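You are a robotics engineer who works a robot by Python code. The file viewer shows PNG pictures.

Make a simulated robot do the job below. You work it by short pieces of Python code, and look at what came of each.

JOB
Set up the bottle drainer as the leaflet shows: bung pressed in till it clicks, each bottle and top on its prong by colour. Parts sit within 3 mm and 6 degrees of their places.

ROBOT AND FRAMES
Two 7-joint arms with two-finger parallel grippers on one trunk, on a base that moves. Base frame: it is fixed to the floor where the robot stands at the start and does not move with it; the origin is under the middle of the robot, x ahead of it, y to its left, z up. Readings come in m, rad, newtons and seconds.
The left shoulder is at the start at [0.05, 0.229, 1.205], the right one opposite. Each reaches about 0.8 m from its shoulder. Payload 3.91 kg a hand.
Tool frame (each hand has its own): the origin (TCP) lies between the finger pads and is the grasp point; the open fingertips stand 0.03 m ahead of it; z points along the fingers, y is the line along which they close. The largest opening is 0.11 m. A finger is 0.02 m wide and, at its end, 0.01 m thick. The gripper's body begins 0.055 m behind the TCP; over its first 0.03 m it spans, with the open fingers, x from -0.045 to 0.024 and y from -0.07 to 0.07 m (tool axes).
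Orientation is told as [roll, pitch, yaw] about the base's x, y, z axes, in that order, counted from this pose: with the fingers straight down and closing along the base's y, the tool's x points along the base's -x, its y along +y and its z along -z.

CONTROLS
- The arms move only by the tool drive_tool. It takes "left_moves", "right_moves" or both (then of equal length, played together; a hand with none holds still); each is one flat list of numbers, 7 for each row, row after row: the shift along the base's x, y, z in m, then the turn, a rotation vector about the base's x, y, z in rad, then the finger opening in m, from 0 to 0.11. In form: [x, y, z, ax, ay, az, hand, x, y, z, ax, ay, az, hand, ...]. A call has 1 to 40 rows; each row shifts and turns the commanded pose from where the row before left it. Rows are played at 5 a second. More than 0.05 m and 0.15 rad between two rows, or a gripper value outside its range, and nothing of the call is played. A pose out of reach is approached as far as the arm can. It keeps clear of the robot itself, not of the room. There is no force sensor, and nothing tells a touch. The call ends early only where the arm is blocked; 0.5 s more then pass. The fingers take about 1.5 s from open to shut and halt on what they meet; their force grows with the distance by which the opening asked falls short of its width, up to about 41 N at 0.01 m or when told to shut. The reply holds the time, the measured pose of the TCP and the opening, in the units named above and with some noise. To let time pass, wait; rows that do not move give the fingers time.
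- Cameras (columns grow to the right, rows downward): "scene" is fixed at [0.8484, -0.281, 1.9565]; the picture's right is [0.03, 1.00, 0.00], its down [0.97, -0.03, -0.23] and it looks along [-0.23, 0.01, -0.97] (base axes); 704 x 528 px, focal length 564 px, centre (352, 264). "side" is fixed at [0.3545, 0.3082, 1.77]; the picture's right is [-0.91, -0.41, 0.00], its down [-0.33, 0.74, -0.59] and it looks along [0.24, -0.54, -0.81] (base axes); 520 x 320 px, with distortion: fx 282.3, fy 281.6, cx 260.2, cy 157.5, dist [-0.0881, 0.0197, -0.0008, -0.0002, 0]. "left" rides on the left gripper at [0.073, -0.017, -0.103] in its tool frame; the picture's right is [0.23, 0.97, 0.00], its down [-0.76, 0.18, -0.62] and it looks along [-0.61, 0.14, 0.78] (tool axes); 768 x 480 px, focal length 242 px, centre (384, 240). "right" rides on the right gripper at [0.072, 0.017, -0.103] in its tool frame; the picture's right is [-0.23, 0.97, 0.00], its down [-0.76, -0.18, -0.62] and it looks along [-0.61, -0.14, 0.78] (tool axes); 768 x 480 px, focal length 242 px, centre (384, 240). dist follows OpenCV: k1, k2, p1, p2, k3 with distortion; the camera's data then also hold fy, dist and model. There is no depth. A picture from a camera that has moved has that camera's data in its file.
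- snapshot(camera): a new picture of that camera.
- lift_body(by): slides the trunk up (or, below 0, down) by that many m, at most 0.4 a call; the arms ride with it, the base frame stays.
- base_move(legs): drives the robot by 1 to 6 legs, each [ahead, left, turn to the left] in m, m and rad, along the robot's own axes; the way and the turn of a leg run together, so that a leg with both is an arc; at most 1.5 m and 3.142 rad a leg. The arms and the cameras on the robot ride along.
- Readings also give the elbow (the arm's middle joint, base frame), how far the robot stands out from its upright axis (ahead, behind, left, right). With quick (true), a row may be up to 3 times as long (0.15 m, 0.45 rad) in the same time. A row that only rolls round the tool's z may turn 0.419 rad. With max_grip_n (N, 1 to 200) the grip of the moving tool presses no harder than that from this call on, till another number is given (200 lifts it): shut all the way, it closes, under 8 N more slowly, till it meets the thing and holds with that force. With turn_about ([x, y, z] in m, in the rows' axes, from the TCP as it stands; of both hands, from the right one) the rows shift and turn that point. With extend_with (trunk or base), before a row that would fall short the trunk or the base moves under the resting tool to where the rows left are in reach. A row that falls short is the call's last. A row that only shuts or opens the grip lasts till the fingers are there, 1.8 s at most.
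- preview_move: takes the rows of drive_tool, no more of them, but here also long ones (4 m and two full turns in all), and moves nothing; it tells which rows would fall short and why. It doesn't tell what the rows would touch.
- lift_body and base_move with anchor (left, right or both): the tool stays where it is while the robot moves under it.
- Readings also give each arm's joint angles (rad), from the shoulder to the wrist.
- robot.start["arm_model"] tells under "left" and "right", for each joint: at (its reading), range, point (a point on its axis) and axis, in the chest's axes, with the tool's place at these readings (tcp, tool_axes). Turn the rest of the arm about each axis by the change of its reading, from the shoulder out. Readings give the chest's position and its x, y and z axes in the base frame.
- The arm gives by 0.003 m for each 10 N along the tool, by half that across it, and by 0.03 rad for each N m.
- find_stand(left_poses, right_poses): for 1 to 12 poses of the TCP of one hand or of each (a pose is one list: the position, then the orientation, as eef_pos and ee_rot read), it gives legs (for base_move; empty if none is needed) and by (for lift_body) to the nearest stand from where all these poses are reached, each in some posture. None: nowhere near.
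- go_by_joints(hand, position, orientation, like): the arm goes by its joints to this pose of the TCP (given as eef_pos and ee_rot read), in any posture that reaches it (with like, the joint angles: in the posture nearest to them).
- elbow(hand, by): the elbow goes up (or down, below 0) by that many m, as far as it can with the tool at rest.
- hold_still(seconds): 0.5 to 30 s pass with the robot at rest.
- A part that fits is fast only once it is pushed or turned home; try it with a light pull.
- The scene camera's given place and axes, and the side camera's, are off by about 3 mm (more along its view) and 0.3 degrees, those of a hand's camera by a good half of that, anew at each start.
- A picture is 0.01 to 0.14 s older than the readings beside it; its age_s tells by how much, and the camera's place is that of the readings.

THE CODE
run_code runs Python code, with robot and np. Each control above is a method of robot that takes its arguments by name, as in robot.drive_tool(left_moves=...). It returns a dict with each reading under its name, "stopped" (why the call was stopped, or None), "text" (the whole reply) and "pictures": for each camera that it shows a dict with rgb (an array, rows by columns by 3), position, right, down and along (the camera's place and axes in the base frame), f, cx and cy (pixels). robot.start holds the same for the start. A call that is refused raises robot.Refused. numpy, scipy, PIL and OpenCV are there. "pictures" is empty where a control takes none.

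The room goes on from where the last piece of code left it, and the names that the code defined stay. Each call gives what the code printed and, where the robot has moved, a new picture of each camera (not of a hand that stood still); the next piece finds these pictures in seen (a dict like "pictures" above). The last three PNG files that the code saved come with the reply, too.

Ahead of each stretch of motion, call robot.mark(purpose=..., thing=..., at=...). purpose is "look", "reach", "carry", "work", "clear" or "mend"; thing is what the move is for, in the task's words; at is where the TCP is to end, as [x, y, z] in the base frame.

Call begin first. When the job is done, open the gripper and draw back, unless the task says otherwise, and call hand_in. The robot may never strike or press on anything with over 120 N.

Request:
begin()

```text
The code runs in /workdir/runs/start0.
clock: 0.0
left_eef_pos: [0.4103, -0.0802, 1.1363]
left_ee_rot: [-0.001, 0.001, 0.002]
left_gripper_width: 0.1099
left_joint angles: [1.967, 0.01, -1.656, 1.421, -1.168, 1.555, -1.751]
left_elbow: [0.3361, 0.2123, 1.3233]
right_eef_pos: [0.2635, -0.3906, 1.1304]
right_ee_rot: [0.0, 0.002, 0.001]
right_gripper_width: 0.1099
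right_joint angles: [0.843, 1.871, -0.508, 2.279, -1.185, 1.703, -2.599]
right_elbow: [-0.002, -0.5263, 1.2725]
trunk travel left (down, up): [-0.425, 0.078]
robot x, y, heading: [-0.0001, 0.001, 0.005]
stands out: [0.454, 0.295, 0.295, 0.598]
chest position: [-0.0001, -0.0002, 1.2054]
chest axes: [[1.0, 0.0, 0.0], [0.0, 1.0, 0.0], [0.0, 0.0, 1.0]]
at 0 s; pictures: scene, right, left, side
```

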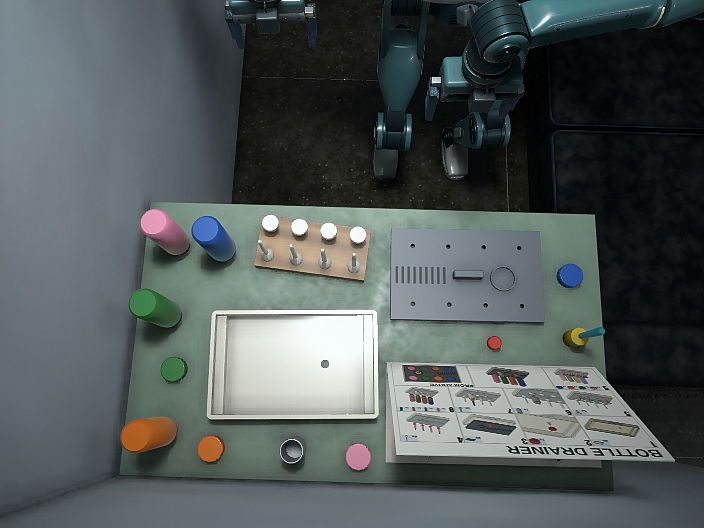

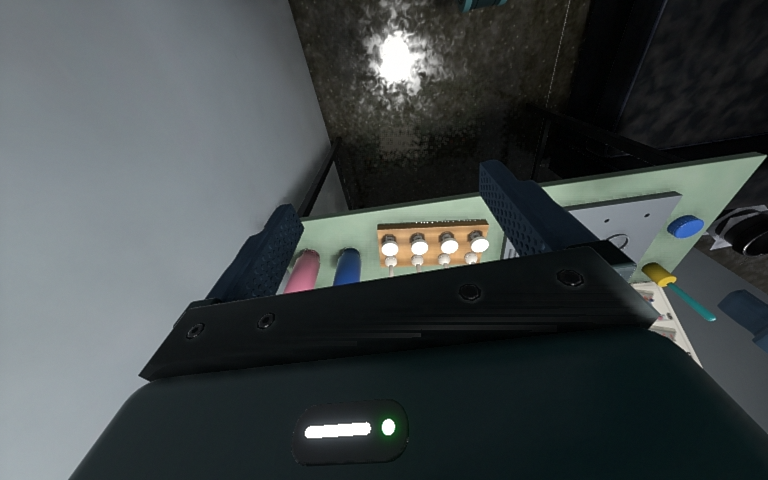

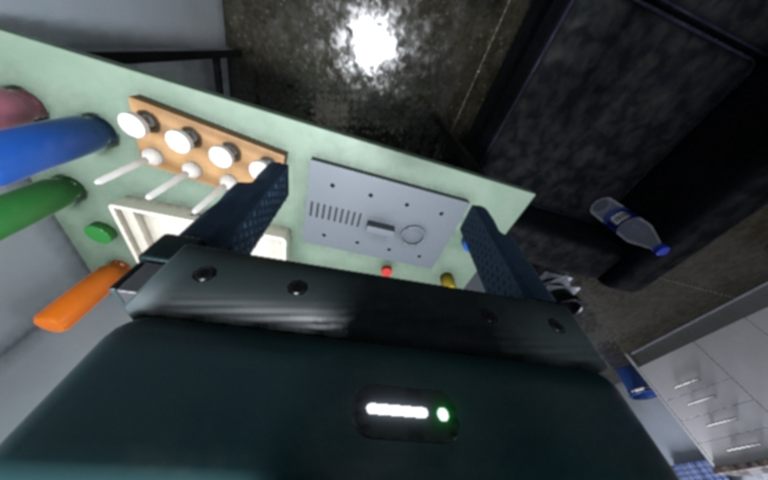

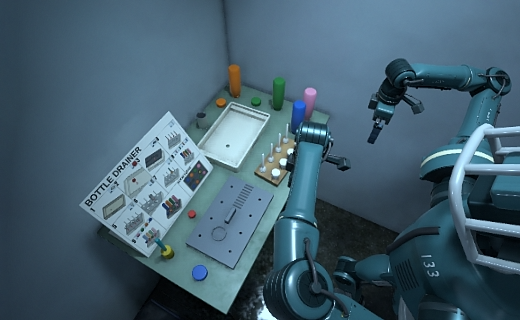

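```python
import cv2, json
from PIL import Image
print(robot.start.keys())
P=robot.start['pictures']
for k,v in P.items():
    print(k,{a:(b if a!='rgb' else b.shape) for a,b in v.items()})
print(robot.start['arm_model'])
print(robot.start['text'])
sc=P['scene']['rgb']
def crop(img,x0,y0,x1,y1,s,name,rot=False):
    c=img[y0:y1,x0:x1]
    c=cv2.resize(c,None,fx=s,fy=s,interpolation=cv2.INTER_CUBIC)
    if rot: c=c[::-1,::-1]
    Image.fromarray(np.ascontiguousarray(c)).save(name)
crop(sc,375,350,690,475,5,'a.png',True)
crop(P['side']['rgb'],70,100,230,270,7,'b.png')
crop(sc,110,190,400,490,4,'c.png')
```

```text
dict_keys(['stopped', 'text', 'clock', 'left_eef_pos', 'left_ee_rot', 'left_gripper_width', 'left_joint angles', 'left_elbow', 'right_eef_pos', 'right_ee_rot', 'right_gripper_width', 'right_joint angles', 'right_elbow', 'trunk travel left (down, up)', 'robot x, y, heading', 'stands out', 'chest position', 'chest axes', 'pictures', 'arm_model'])
scene {'position': array([ 0.8484, -0.281 ,  1.9565]), 'right': array([0.0338, 0.9994, 0.    ]), 'down': array([ 0.9736, -0.033 , -0.2259]), 'along': array([-0.2258,  0.0076, -0.9742]), 'f': 564.5, 'cx': 352.0, 'cy': 264.0, 'age_s': 0.078, 'rgb': (528, 704, 3)}
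right {'position': array([ 0.1913, -0.3732,  1.2348]), 'right': array([ 2.270e-01,  9.739e-01, -8.000e-04]), 'down': array([ 0.7618, -0.1771,  0.6232]), 'along': array([ 0.6067, -0.142 , -0.7821]), 'f': 241.8, 'cx': 384.0, 'cy': 240.0, 'age_s': 0.025, 'rgb': (480, 768, 3)}
left {'position': array([ 0.3377, -0.0973,  1.2407]), 'right': array([-0.2304,  0.9731, -0.0019]), 'down': array([0.761 , 0.1813, 0.6229]), 'along': array([ 0.6065,  0.1421, -0.7823]), 'f': 241.8, 'cx': 384.0, 'cy': 240.0, 'age_s': 0.031, 'rgb': (480, 768, 3)}
side {'position': array([0.3545, 0.3082, 1.77  ]), 'right': array([-0.9139, -0.4061,  0.    ]), 'down': array([-0.3289,  0.7401, -0.5866]), 'along': array([ 0.2382, -0.536 , -0.8099]), 'f': 282.3, 'cx': 260.2, 'cy': 157.5, 'fy': 281.6, 'dist': array([-0.0881,  0.0197, -0.0008, -0.0002,  0.    ]), 'model': 'radial', 'age_s': 0.119, 'rgb': (320, 520, 3)}
{'left': {'at': [1.96716, 0.0103, -1.65579, 1.42, -1.16745, 1.55474, -1.75057], 'range': [[-1.15192, 2.96706], [-0.40143, 2.56563], [-2.56563, 2.56563], [0.03491, 2.51327], [-2.86234, 2.86234], [-2.00713, 2.00713], [-3.00197, 3.00197]], 'point': [[0.05, 0.1646, 0.0], [0.05, 0.229, 0.0], [0.1358, 0.23, 0.0359], [0.3368, 0.2123, 0.1182], [0.3722, 0.121, 0.1246], [0.409, -0.0796, 0.1214], [0.409, -0.0796, 0.0664]], 'axis': [[0.0, -1.0, 0.0], [-0.3861, 0.0, 0.9225], [-0.9224, -0.0103, -0.3861], [0.3839, 0.0848, -0.9195], [-0.1803, 0.9835, 0.0155], [0.9836, 0.1803, 0.0004], [-0.0005, 0.0006, 1.0]], 'slides': [False, False, False, False, False, False, False], 'tcp': [0.4091, -0.0797, -0.0686], 'tool_axes': [[-1.0, -0.0015, -0.0005], [-0.0015, 1.0, -0.0006], [0.0005, -0.0006, -1.0]]}, 'right': {'at': [0.84352, 1.87082, -0.50824, 2.27975, -1.18543, 1.70414, -2.5981], 'range': [[-1.15192, 2.96706], [-0.40143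, 2.56563], [-2.56563, 2.56563], [0.03491, 2.51327], [-2.86234, 2.86234], [-2.00713, 2.00713], [-3.00197, 3.00197]], 'point': [[0.05, -0.1646, 0.0], [0.05, -0.229, 0.0], [0.0295, -0.3178, 0.0183], [0.0001, -0.528, 0.0678], [0.0903, -0.4952, 0.088], [0.2633, -0.3906, 0.1151], [0.2633, -0.3906, 0.0601]], 'axis': [[0.0, -1.0, 0.0], [-0.6648, 0.0, -0.747], [-0.2208, -0.9553, 0.1965], [-0.2999, 0.2582, 0.9184], [0.8482, 0.5127, 0.1328], [-0.5173, 0.8558, -0.0002], [0.0, -0.0002, -1.0]], 'slides': [False, False, False, False, False, False, False], 'tcp': [0.2633, -0.3906, -0.0749], 'tool_axes': [[-1.0, -0.0001, 0.0], [-0.0001, 1.0, -0.0002], [0.0, -0.0002, -1.0]]}}
clock: 0.0
left_eef_pos: [0.4103, -0.0802, 1.1363]
left_ee_rot: [-0.001, 0.001, 0.002]
left_gripper_width: 0.1099
left_joint angles: [1.967, 0.01, -1.656, 1.421, -1.168, 1.555, -1.751]
left_elbow: [0.3361, 0.2123, 1.3233]
right_eef_pos: [0.2635, -0.3906, 1.1304]
right_ee_rot: [0.0, 0.002, 0.001]
right_gripper_width: 0.1099
right_joint angles: [0.843, 1.871, -0.508, 2.279, -1.185, 1.703, -2.599]
right_elbow: [-0.002, -0.5263, 1.2725]
trunk travel left (down, up): [-0.425, 0.078]
robot x, y, heading: [-0.0001, 0.001, 0.005]
stands out: [0.454, 0.295, 0.295, 0.598]
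chest position: [-0.0001, -0.0002, 1.2054]
chest axes: [[1.0, 0.0, 0.0], [0.0, 1.0, 0.0], [0.0, 0.0, 1.0]]
at 0 s; pictures: a.png, b.png, c.png
```

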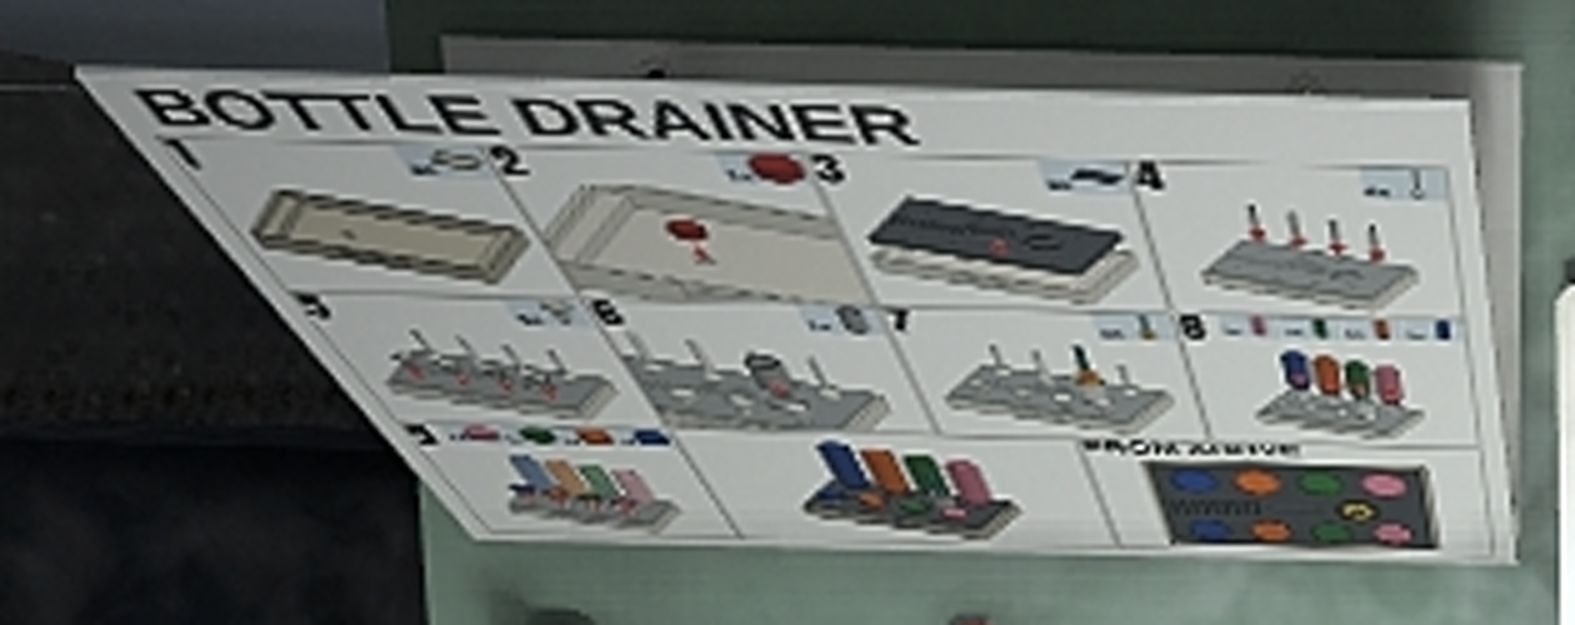

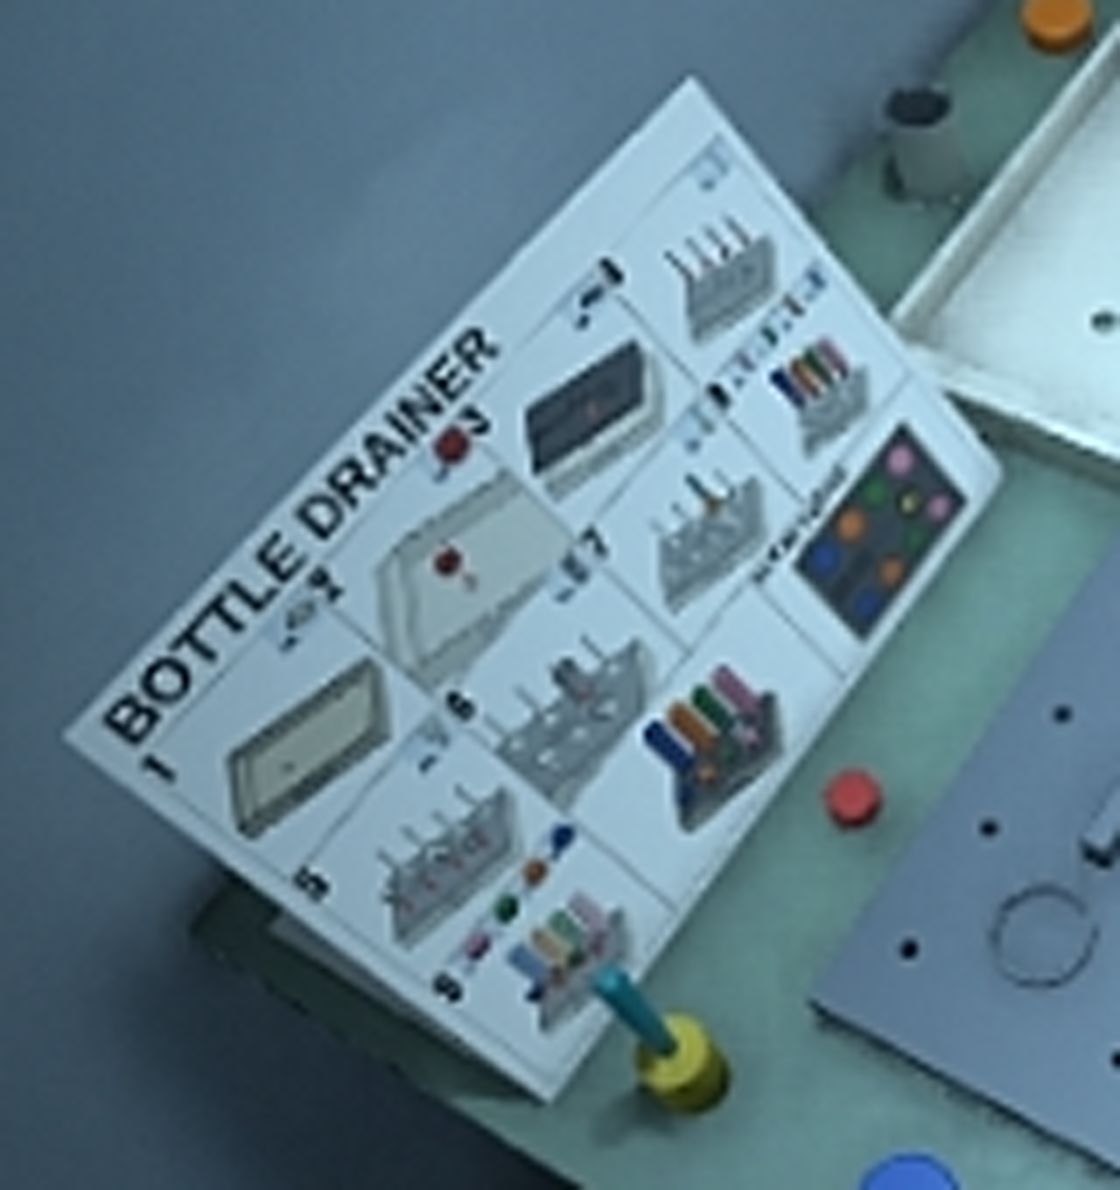

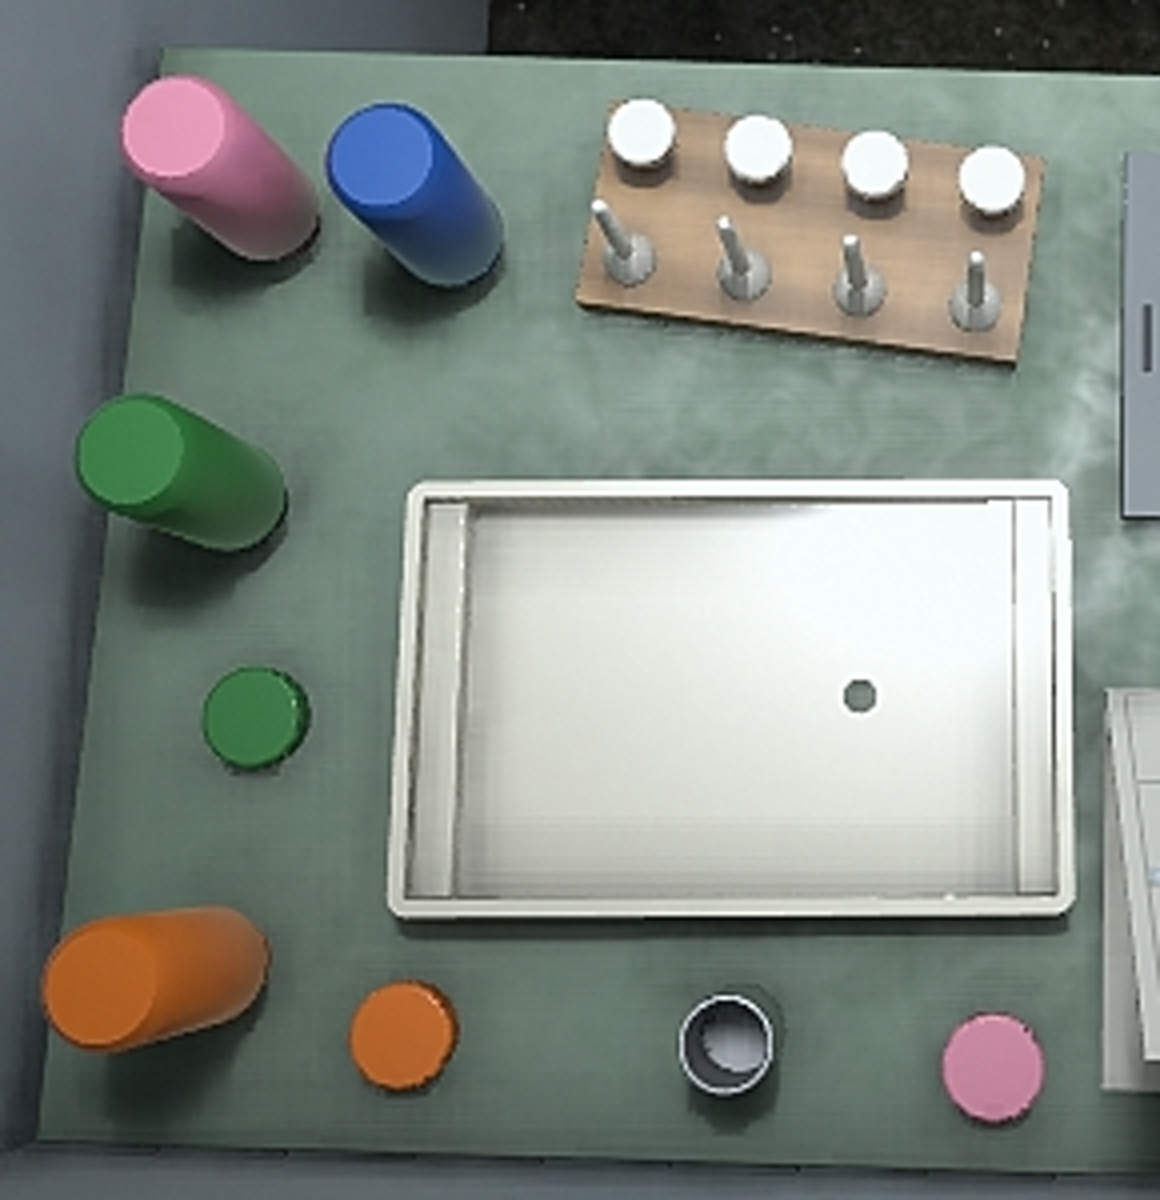

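```python
def snap(cam,n=1):
    acc=None
    for i in range(n):
        r=robot.snapshot(camera=cam)
        p=r['pictures'][cam]
        acc=p['rgb'].astype(np.float32) if acc is None else acc+p['rgb']
    p=dict(p); p['rgb']=np.clip(acc/n+0.5,0,255).astype(np.uint8); p['f32']=acc/n
    return p
S0=snap('scene',8); D0=snap('side',8); L0=snap('left',4); R0=snap('right',4)
print(robot.snapshot(camera='scene')['clock'])
# leaflet corners in scene: TL(reading) TR BR BL
src=np.float32([[674.7,461.5],[396.3,455.0],[386.7,362.3],[595.2,367.0]])
W,H=1600,1100
dst=np.float32([[0,0],[W,0],[W,H],[0,H]])
M=cv2.getPerspectiveTransform(src-0.5,dst)
Image.fromarray(cv2.warpPerspective(S0['rgb'],M,(W,H),flags=cv2.INTER_LANCZOS4)).save('a.png')
src=np.float32([[70+63/7,100+737/7],[70+692/7,100+75/7],[70+1003/7,100+470/7],[70+548/7,100+1103/7]])
M=cv2.getPerspectiveTransform(src-0.5,dst)
Image.fromarray(cv2.warpPerspective(D0['rgb'],M,(W,H),flags=cv2.INTER_LANCZOS4)).save('b.png')
crop(S0['rgb'],380,215,620,365,6,'c.png')
```

```text
Traceback (most recent call last):
  File "code2", line 11, in <module>
    print(robot.snapshot(camera='scene')['clock'])
          ~~~~~~~~~~~~~~~~~~~~~~~~~~~~~~^^^^^^^^^
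KeyError: 'clock'
at 0 s; pictures: none, as the robot has not moved
```

```python
src=np.float32([[674.7,461.5],[396.3,455.0],[386.7,362.3],[595.2,367.0]])
W,H=1600,1100
dst=np.float32([[0,0],[W,0],[W,H],[0,H]])
M=cv2.getPerspectiveTransform(src-0.5,dst)
Image.fromarray(cv2.warpPerspective(S0['rgb'],M,(W,H),flags=cv2.INTER_LANCZOS4)).save('a.png')
src=np.float32([[70+63/7,100+737/7],[70+692/7,100+75/7],[70+1003/7,100+470/7],[70+548/7,100+1103/7]])
M=cv2.getPerspectiveTransform(src-0.5,dst)
Image.fromarray(cv2.warpPerspective(D0['rgb'],M,(W,H),flags=cv2.INTER_LANCZOS4)).save('b.png')
crop(S0['rgb'],380,215,620,365,6,'c.png')
```

```text
at 0 s; pictures: a.png, b.png, c.png
```

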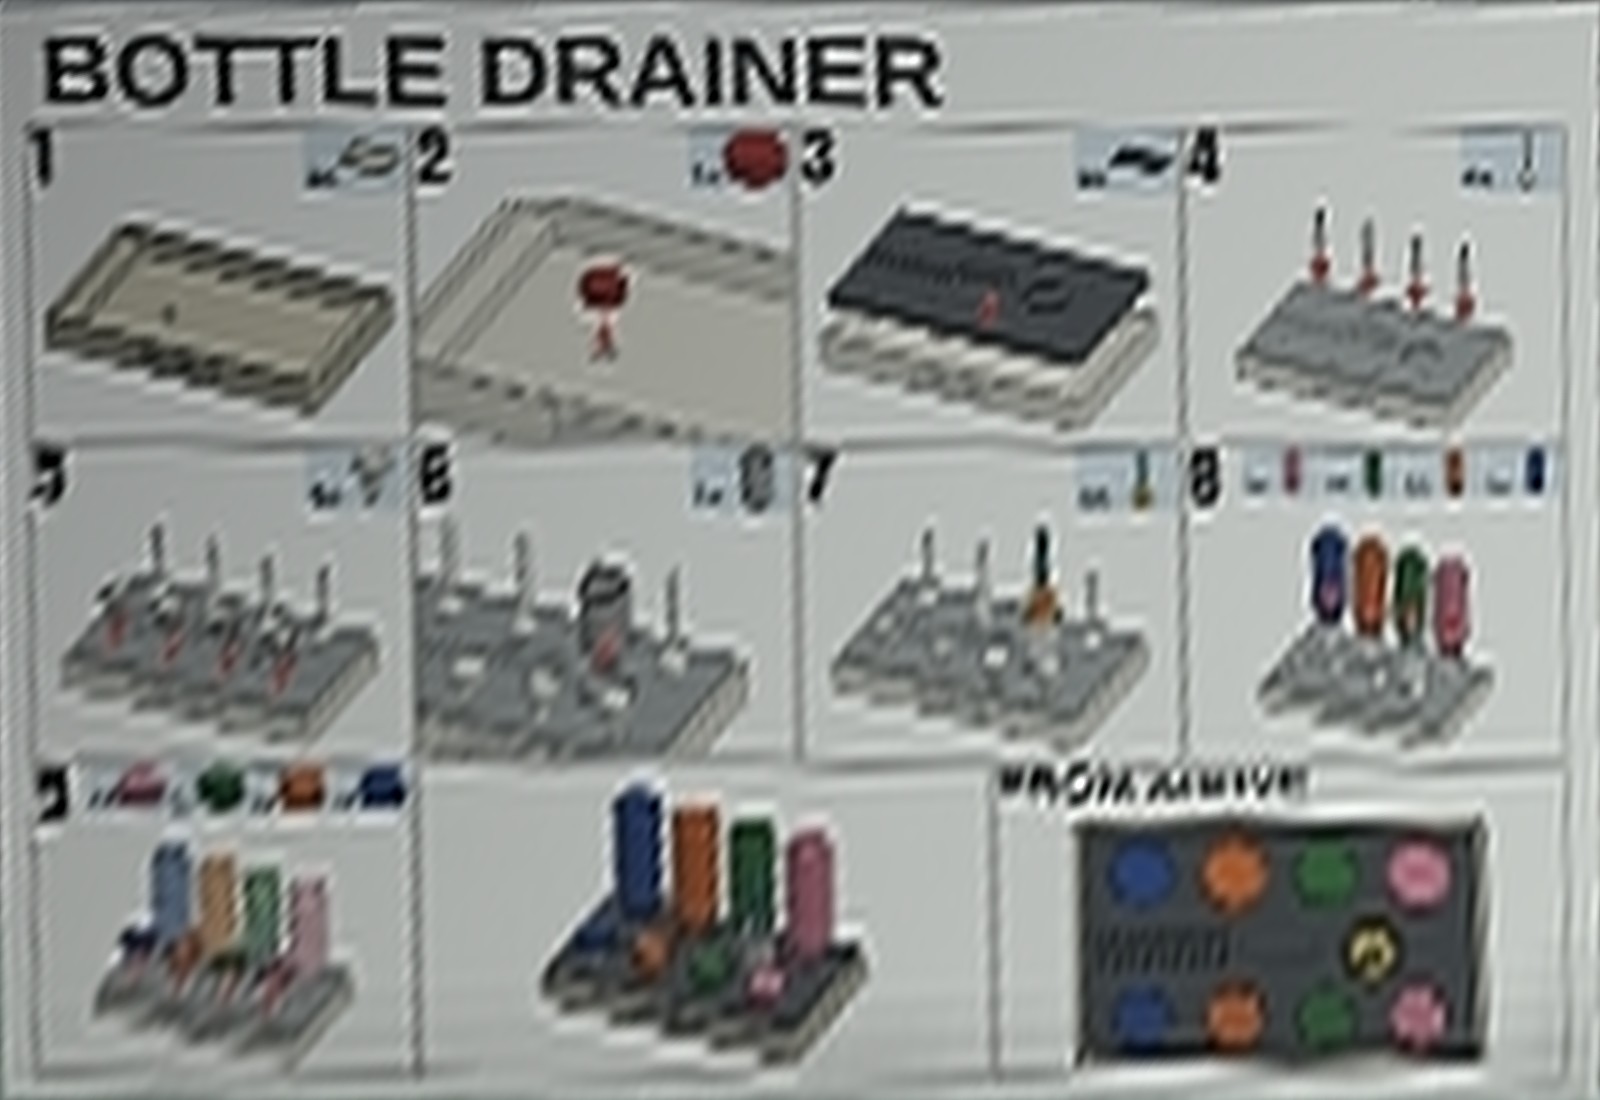

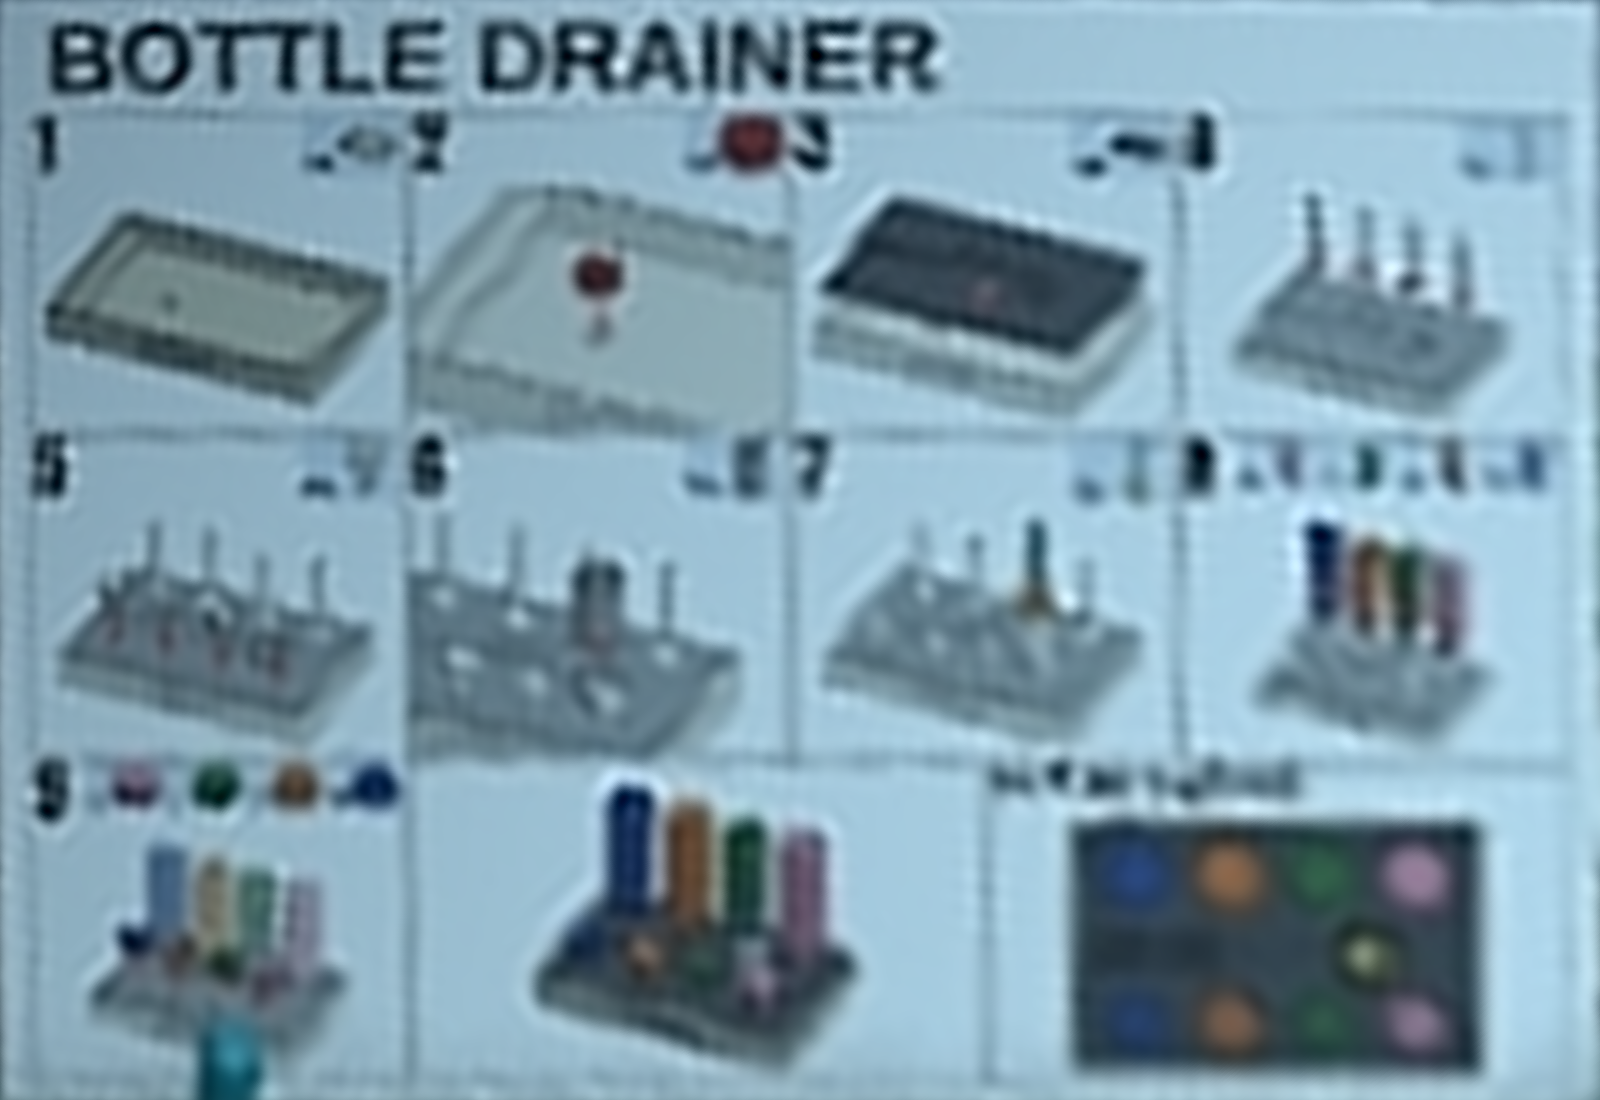

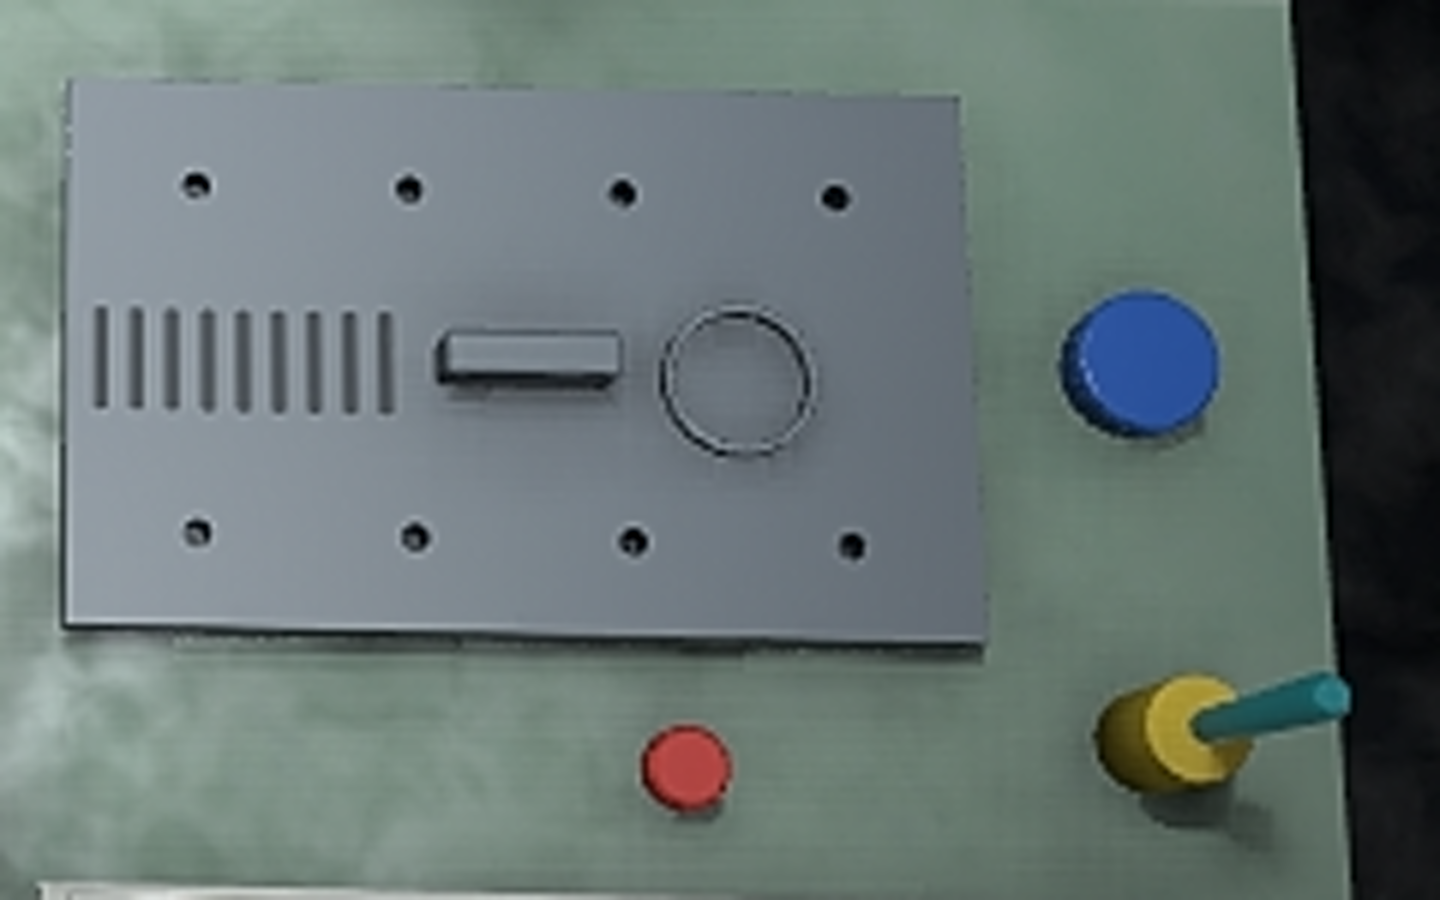

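```python
from PIL import ImageDraw
def zoom(p,x0,y0,x1,y1,s,name,pts=None,grid=10,gain=1.0):
    img=p['rgb'] if isinstance(p,dict) else p
    c=img[y0:y1,x0:x1]
    if gain!=1.0: c=np.clip(255*(c/255.)**(1/gain),0,255).astype(np.uint8)
    c=cv2.resize(c,None,fx=s,fy=s,interpolation=cv2.INTER_CUBIC)
    im=Image.fromarray(np.ascontiguousarray(c)); d=ImageDraw.Draw(im)
    # continuous coords: pixel i covers [i,i+1)
    if grid:
        for x in range((x0//grid+1)*grid,x1,grid):
            d.line([((x-x0)*s,0),((x-x0)*s,8)],fill=(255,255,0)); d.text(((x-x0)*s+2,8),str(x),fill=(255,255,0))
        for y in range((y0//grid+1)*grid,y1,grid):
            d.line([(0,(y-y0)*s),(8,(y-y0)*s)],fill=(255,255,0)); d.text((10,(y-y0)*s-4),str(y),fill=(255,255,0))
    if pts is not None:
        for u,v in pts:
            X,Y=(u-x0)*s,(v-y0)*s
            d.ellipse([X-1.5,Y-1.5,X+1.5,Y+1.5],fill=(255,0,0))
    im.save(name)
zoom(D0,180,55,330,200,8,'a.png',gain=1.3)
zoom(R0,270,190,520,300,6,'b.png')
zoom(L0,0,60,300,340,4,'c.png')
```

```text
at 0 s; pictures: a.png, b.png, c.png
```

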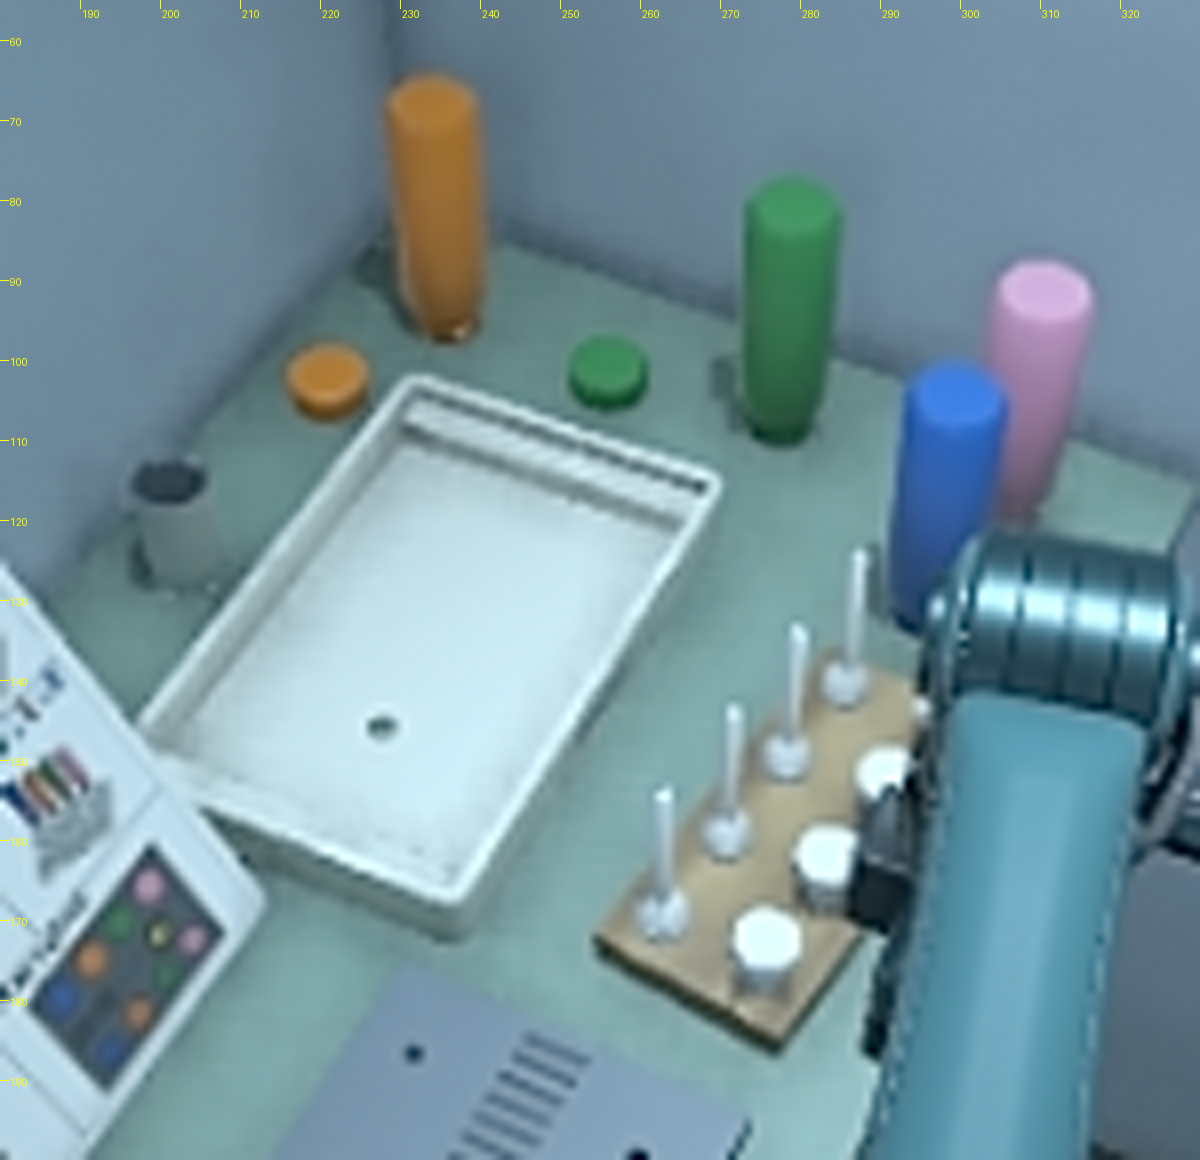

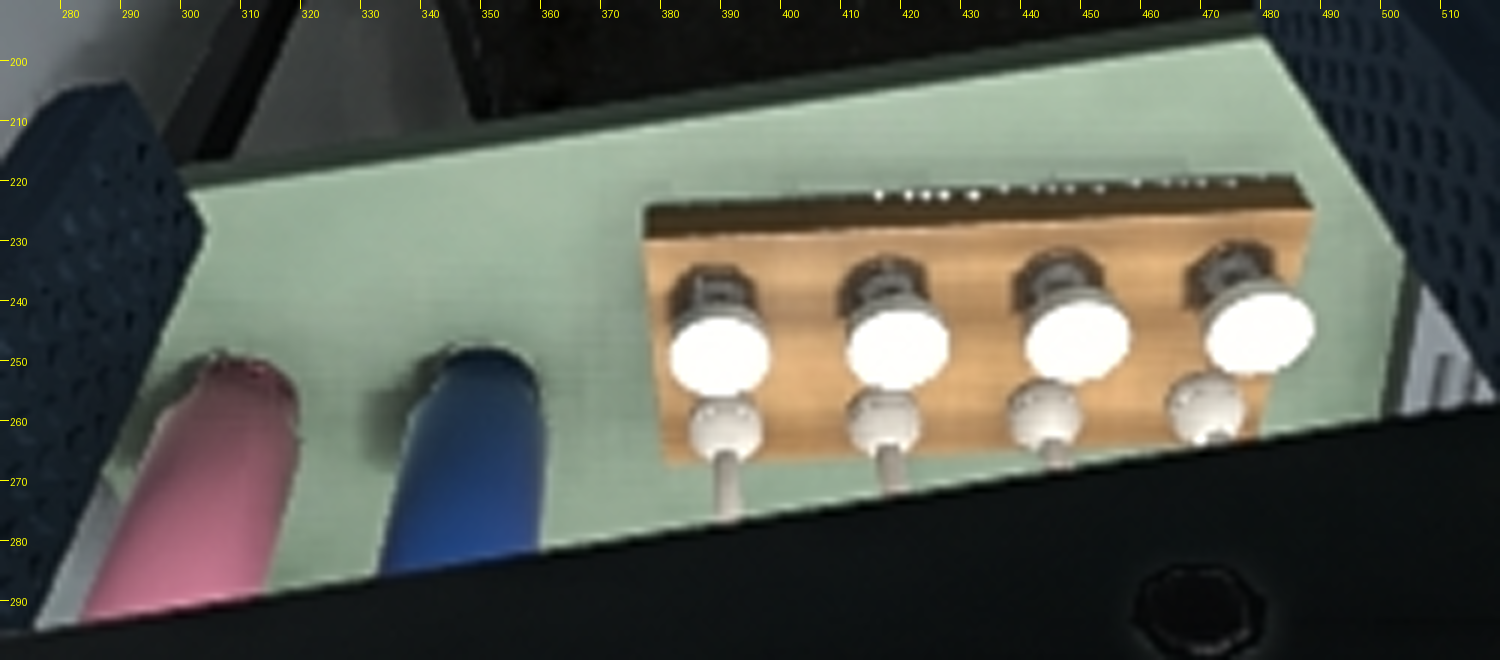

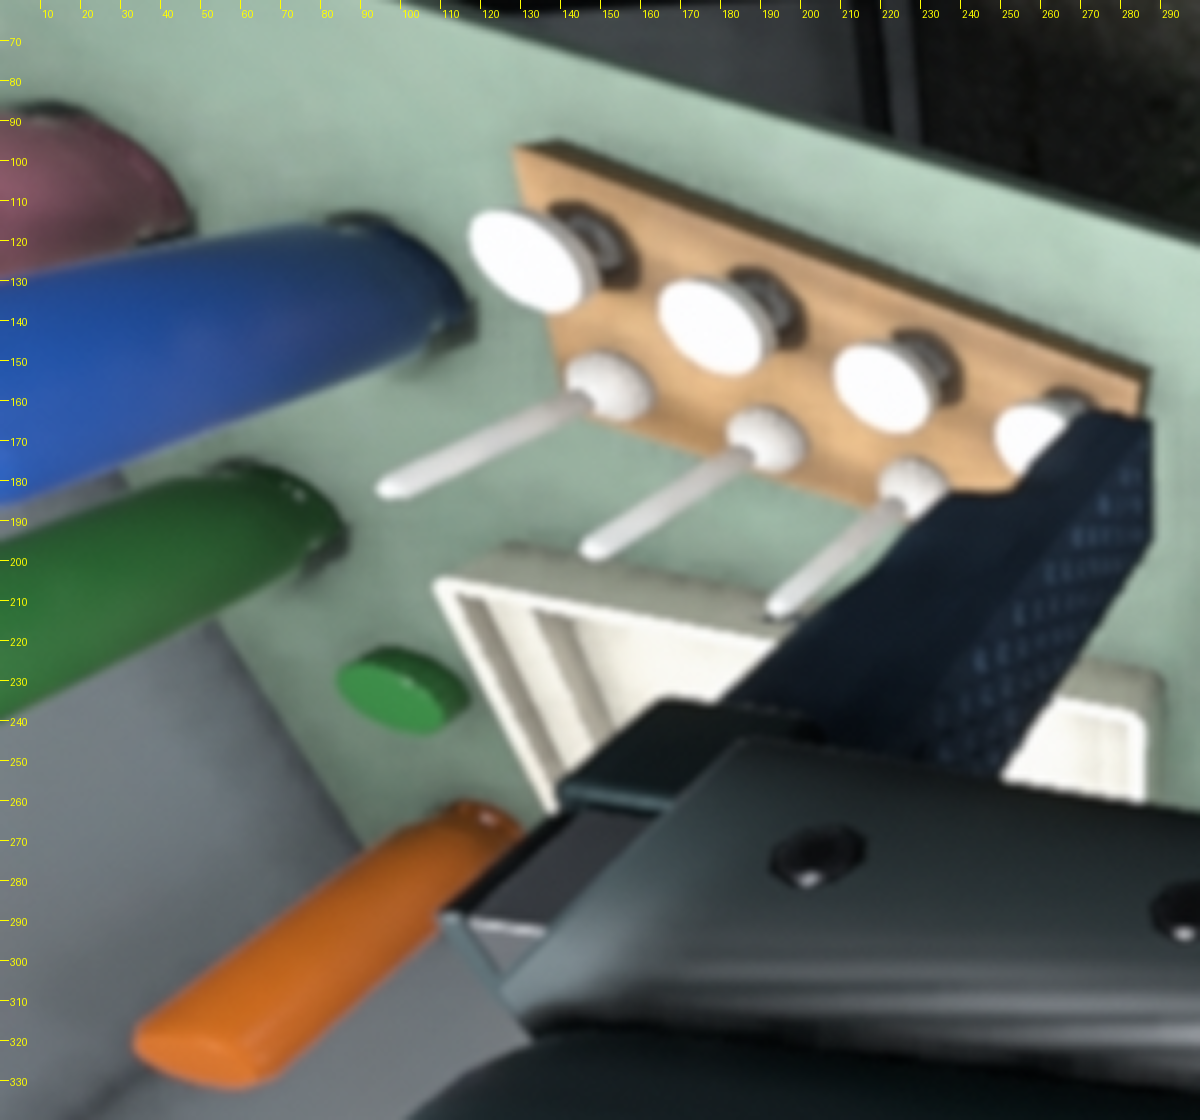

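```python
zoom(D0,140,170,290,300,8,'a.png',gain=1.3)
zoom(L0,290,140,490,300,7,'b.png')
zoom(R0,540,140,768,330,6,'c.png')
```

```text
at 0 s; pictures: a.png, b.png, c.png
```

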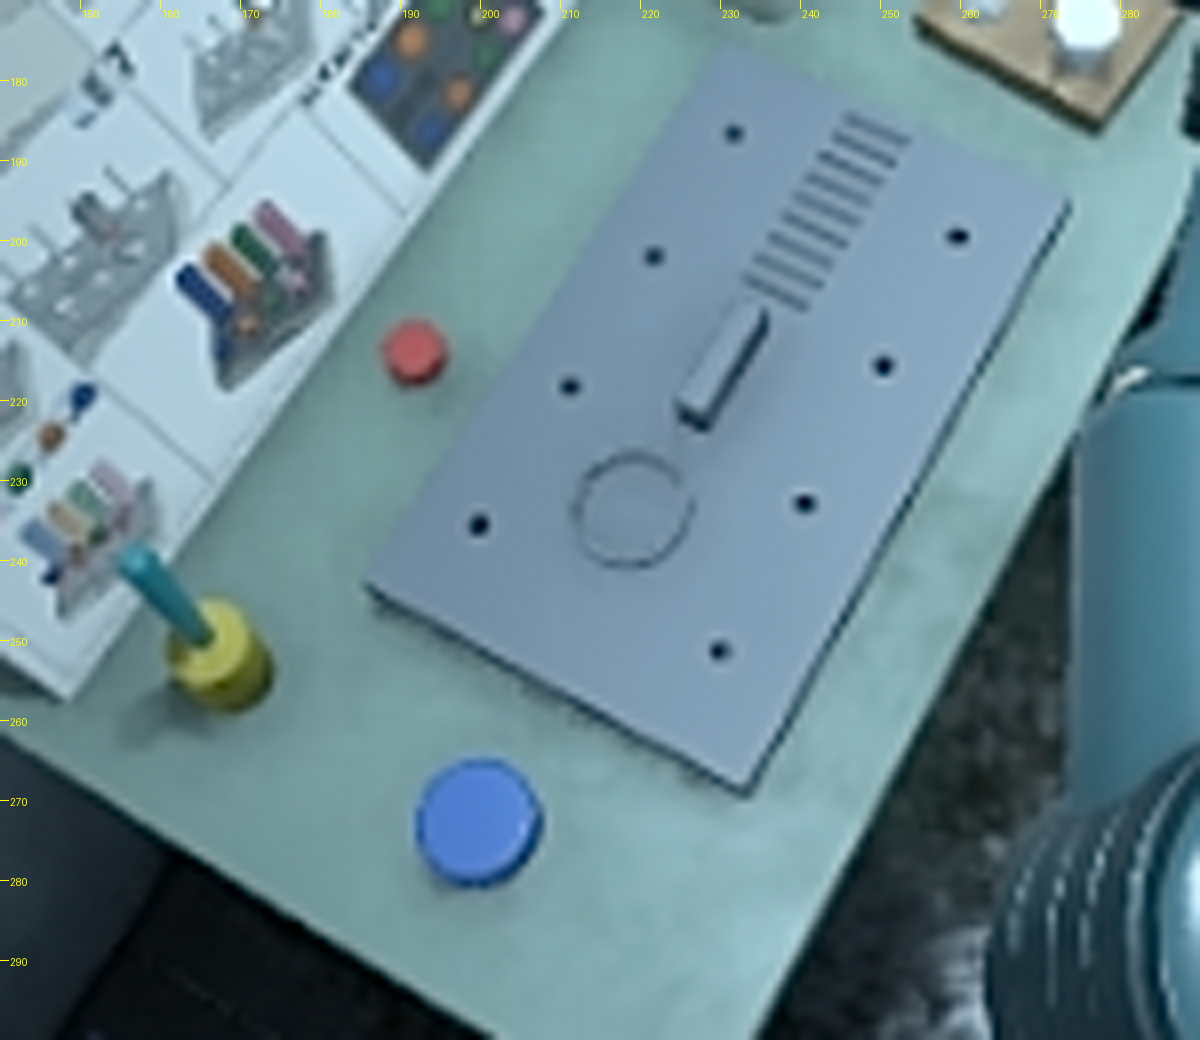

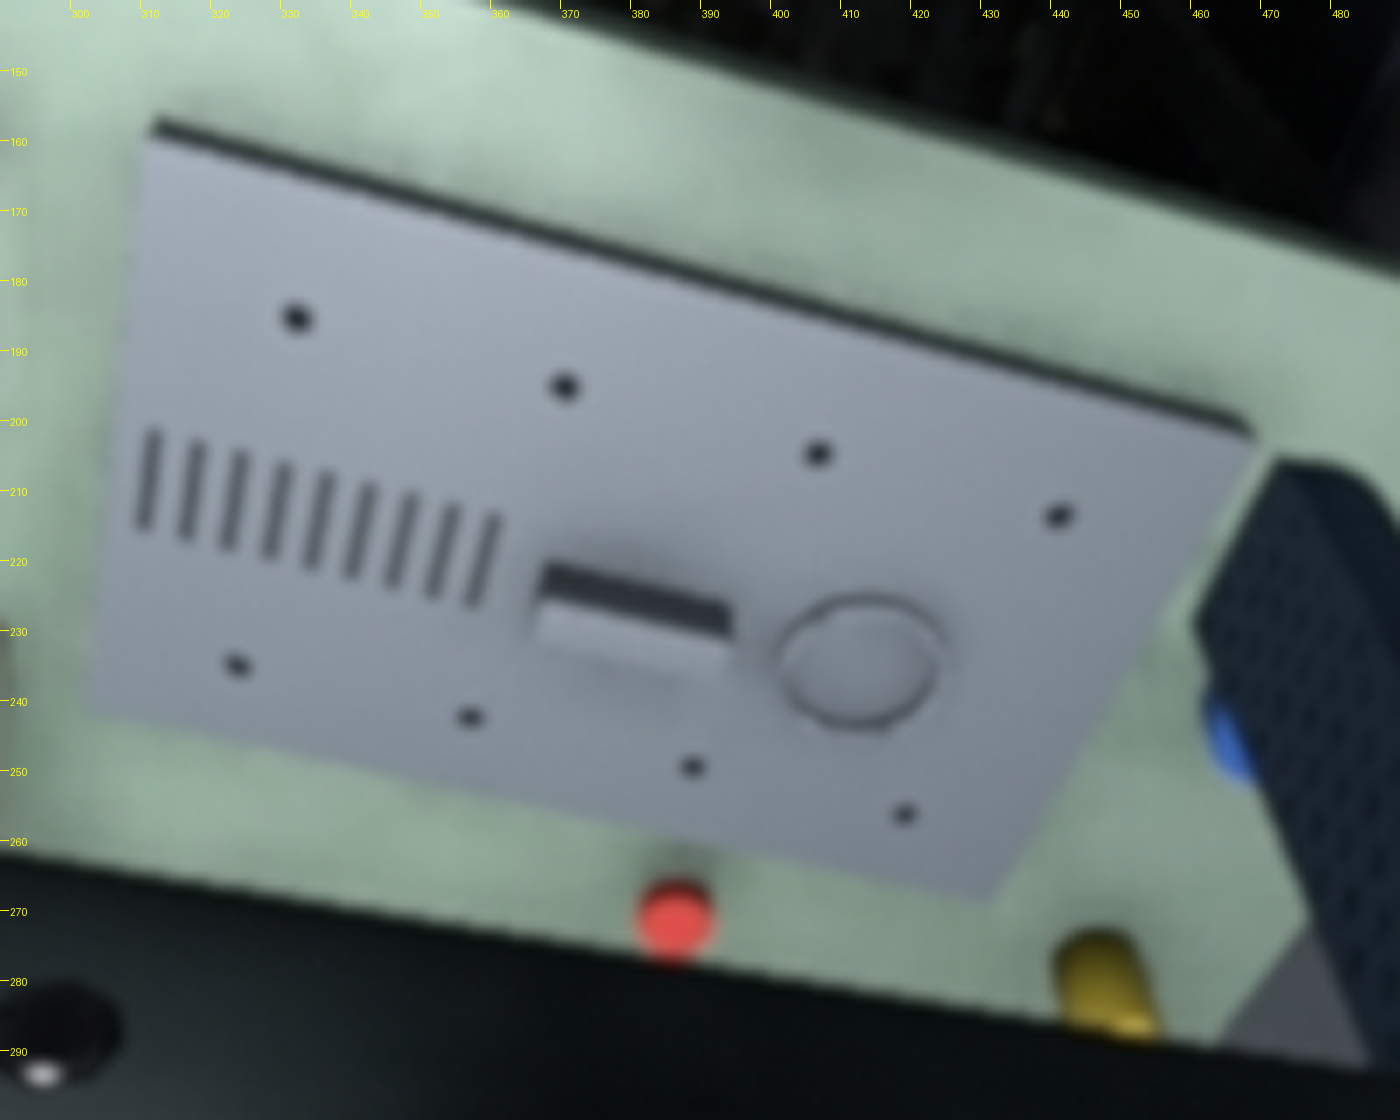

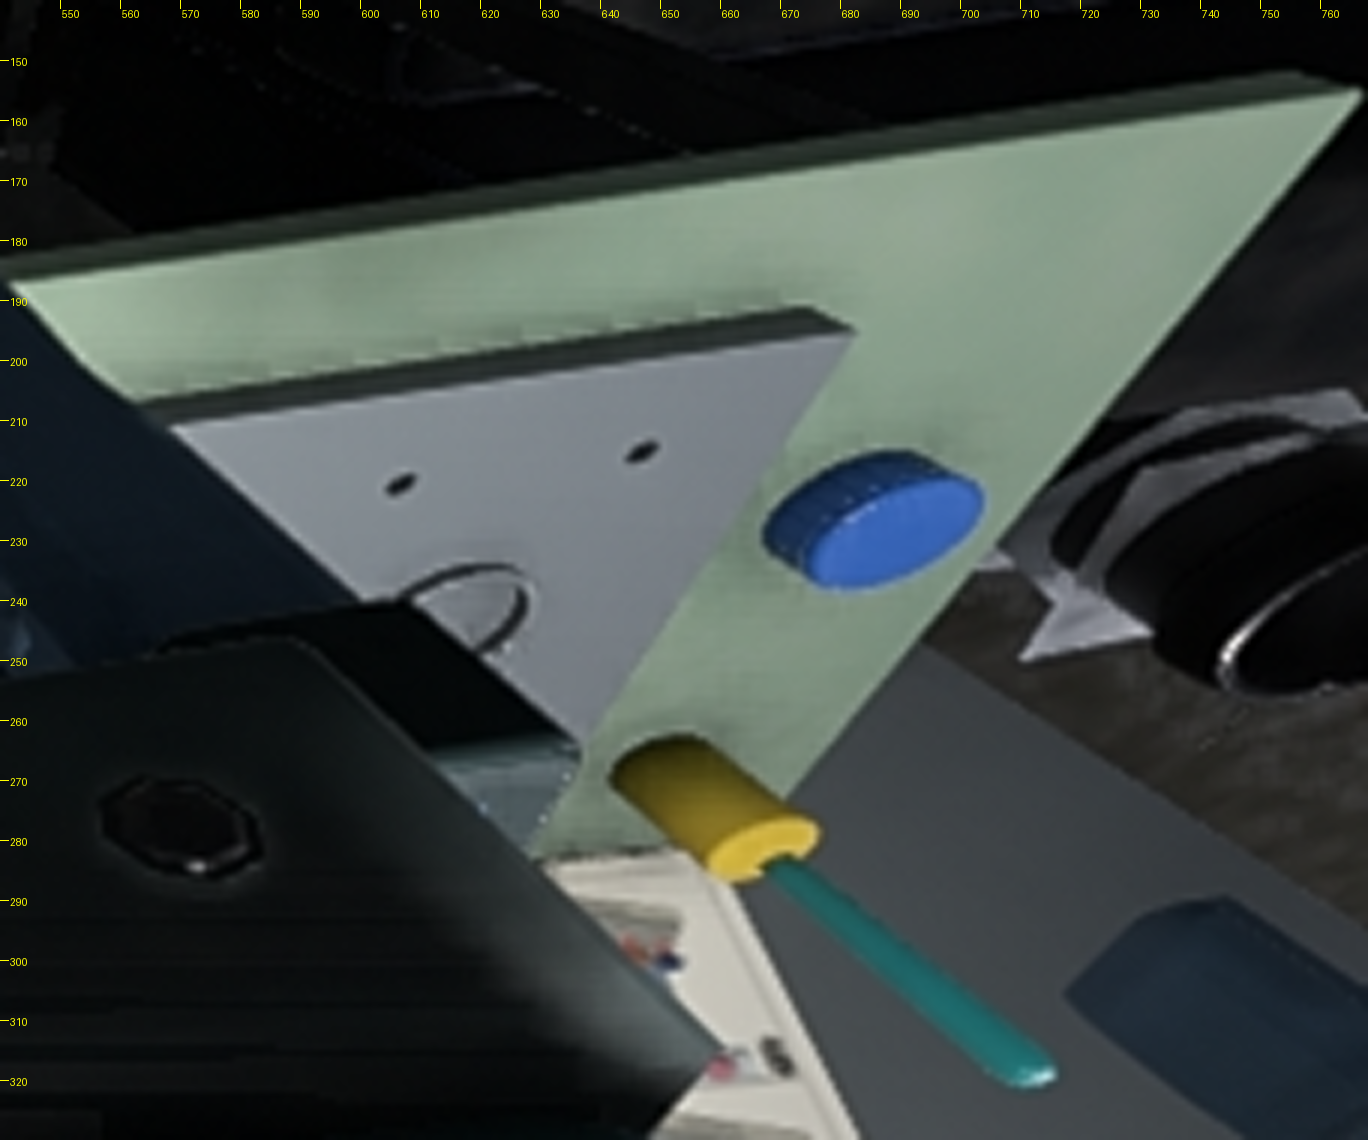

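```python
zoom(S0,245,205,385,290,10,'a.png')
zoom(S0,195,295,395,480,6,'b.png')
zoom(S0,110,195,250,345,8,'c.png')
```

```text
at 0 s; pictures: a.png, b.png, c.png
```

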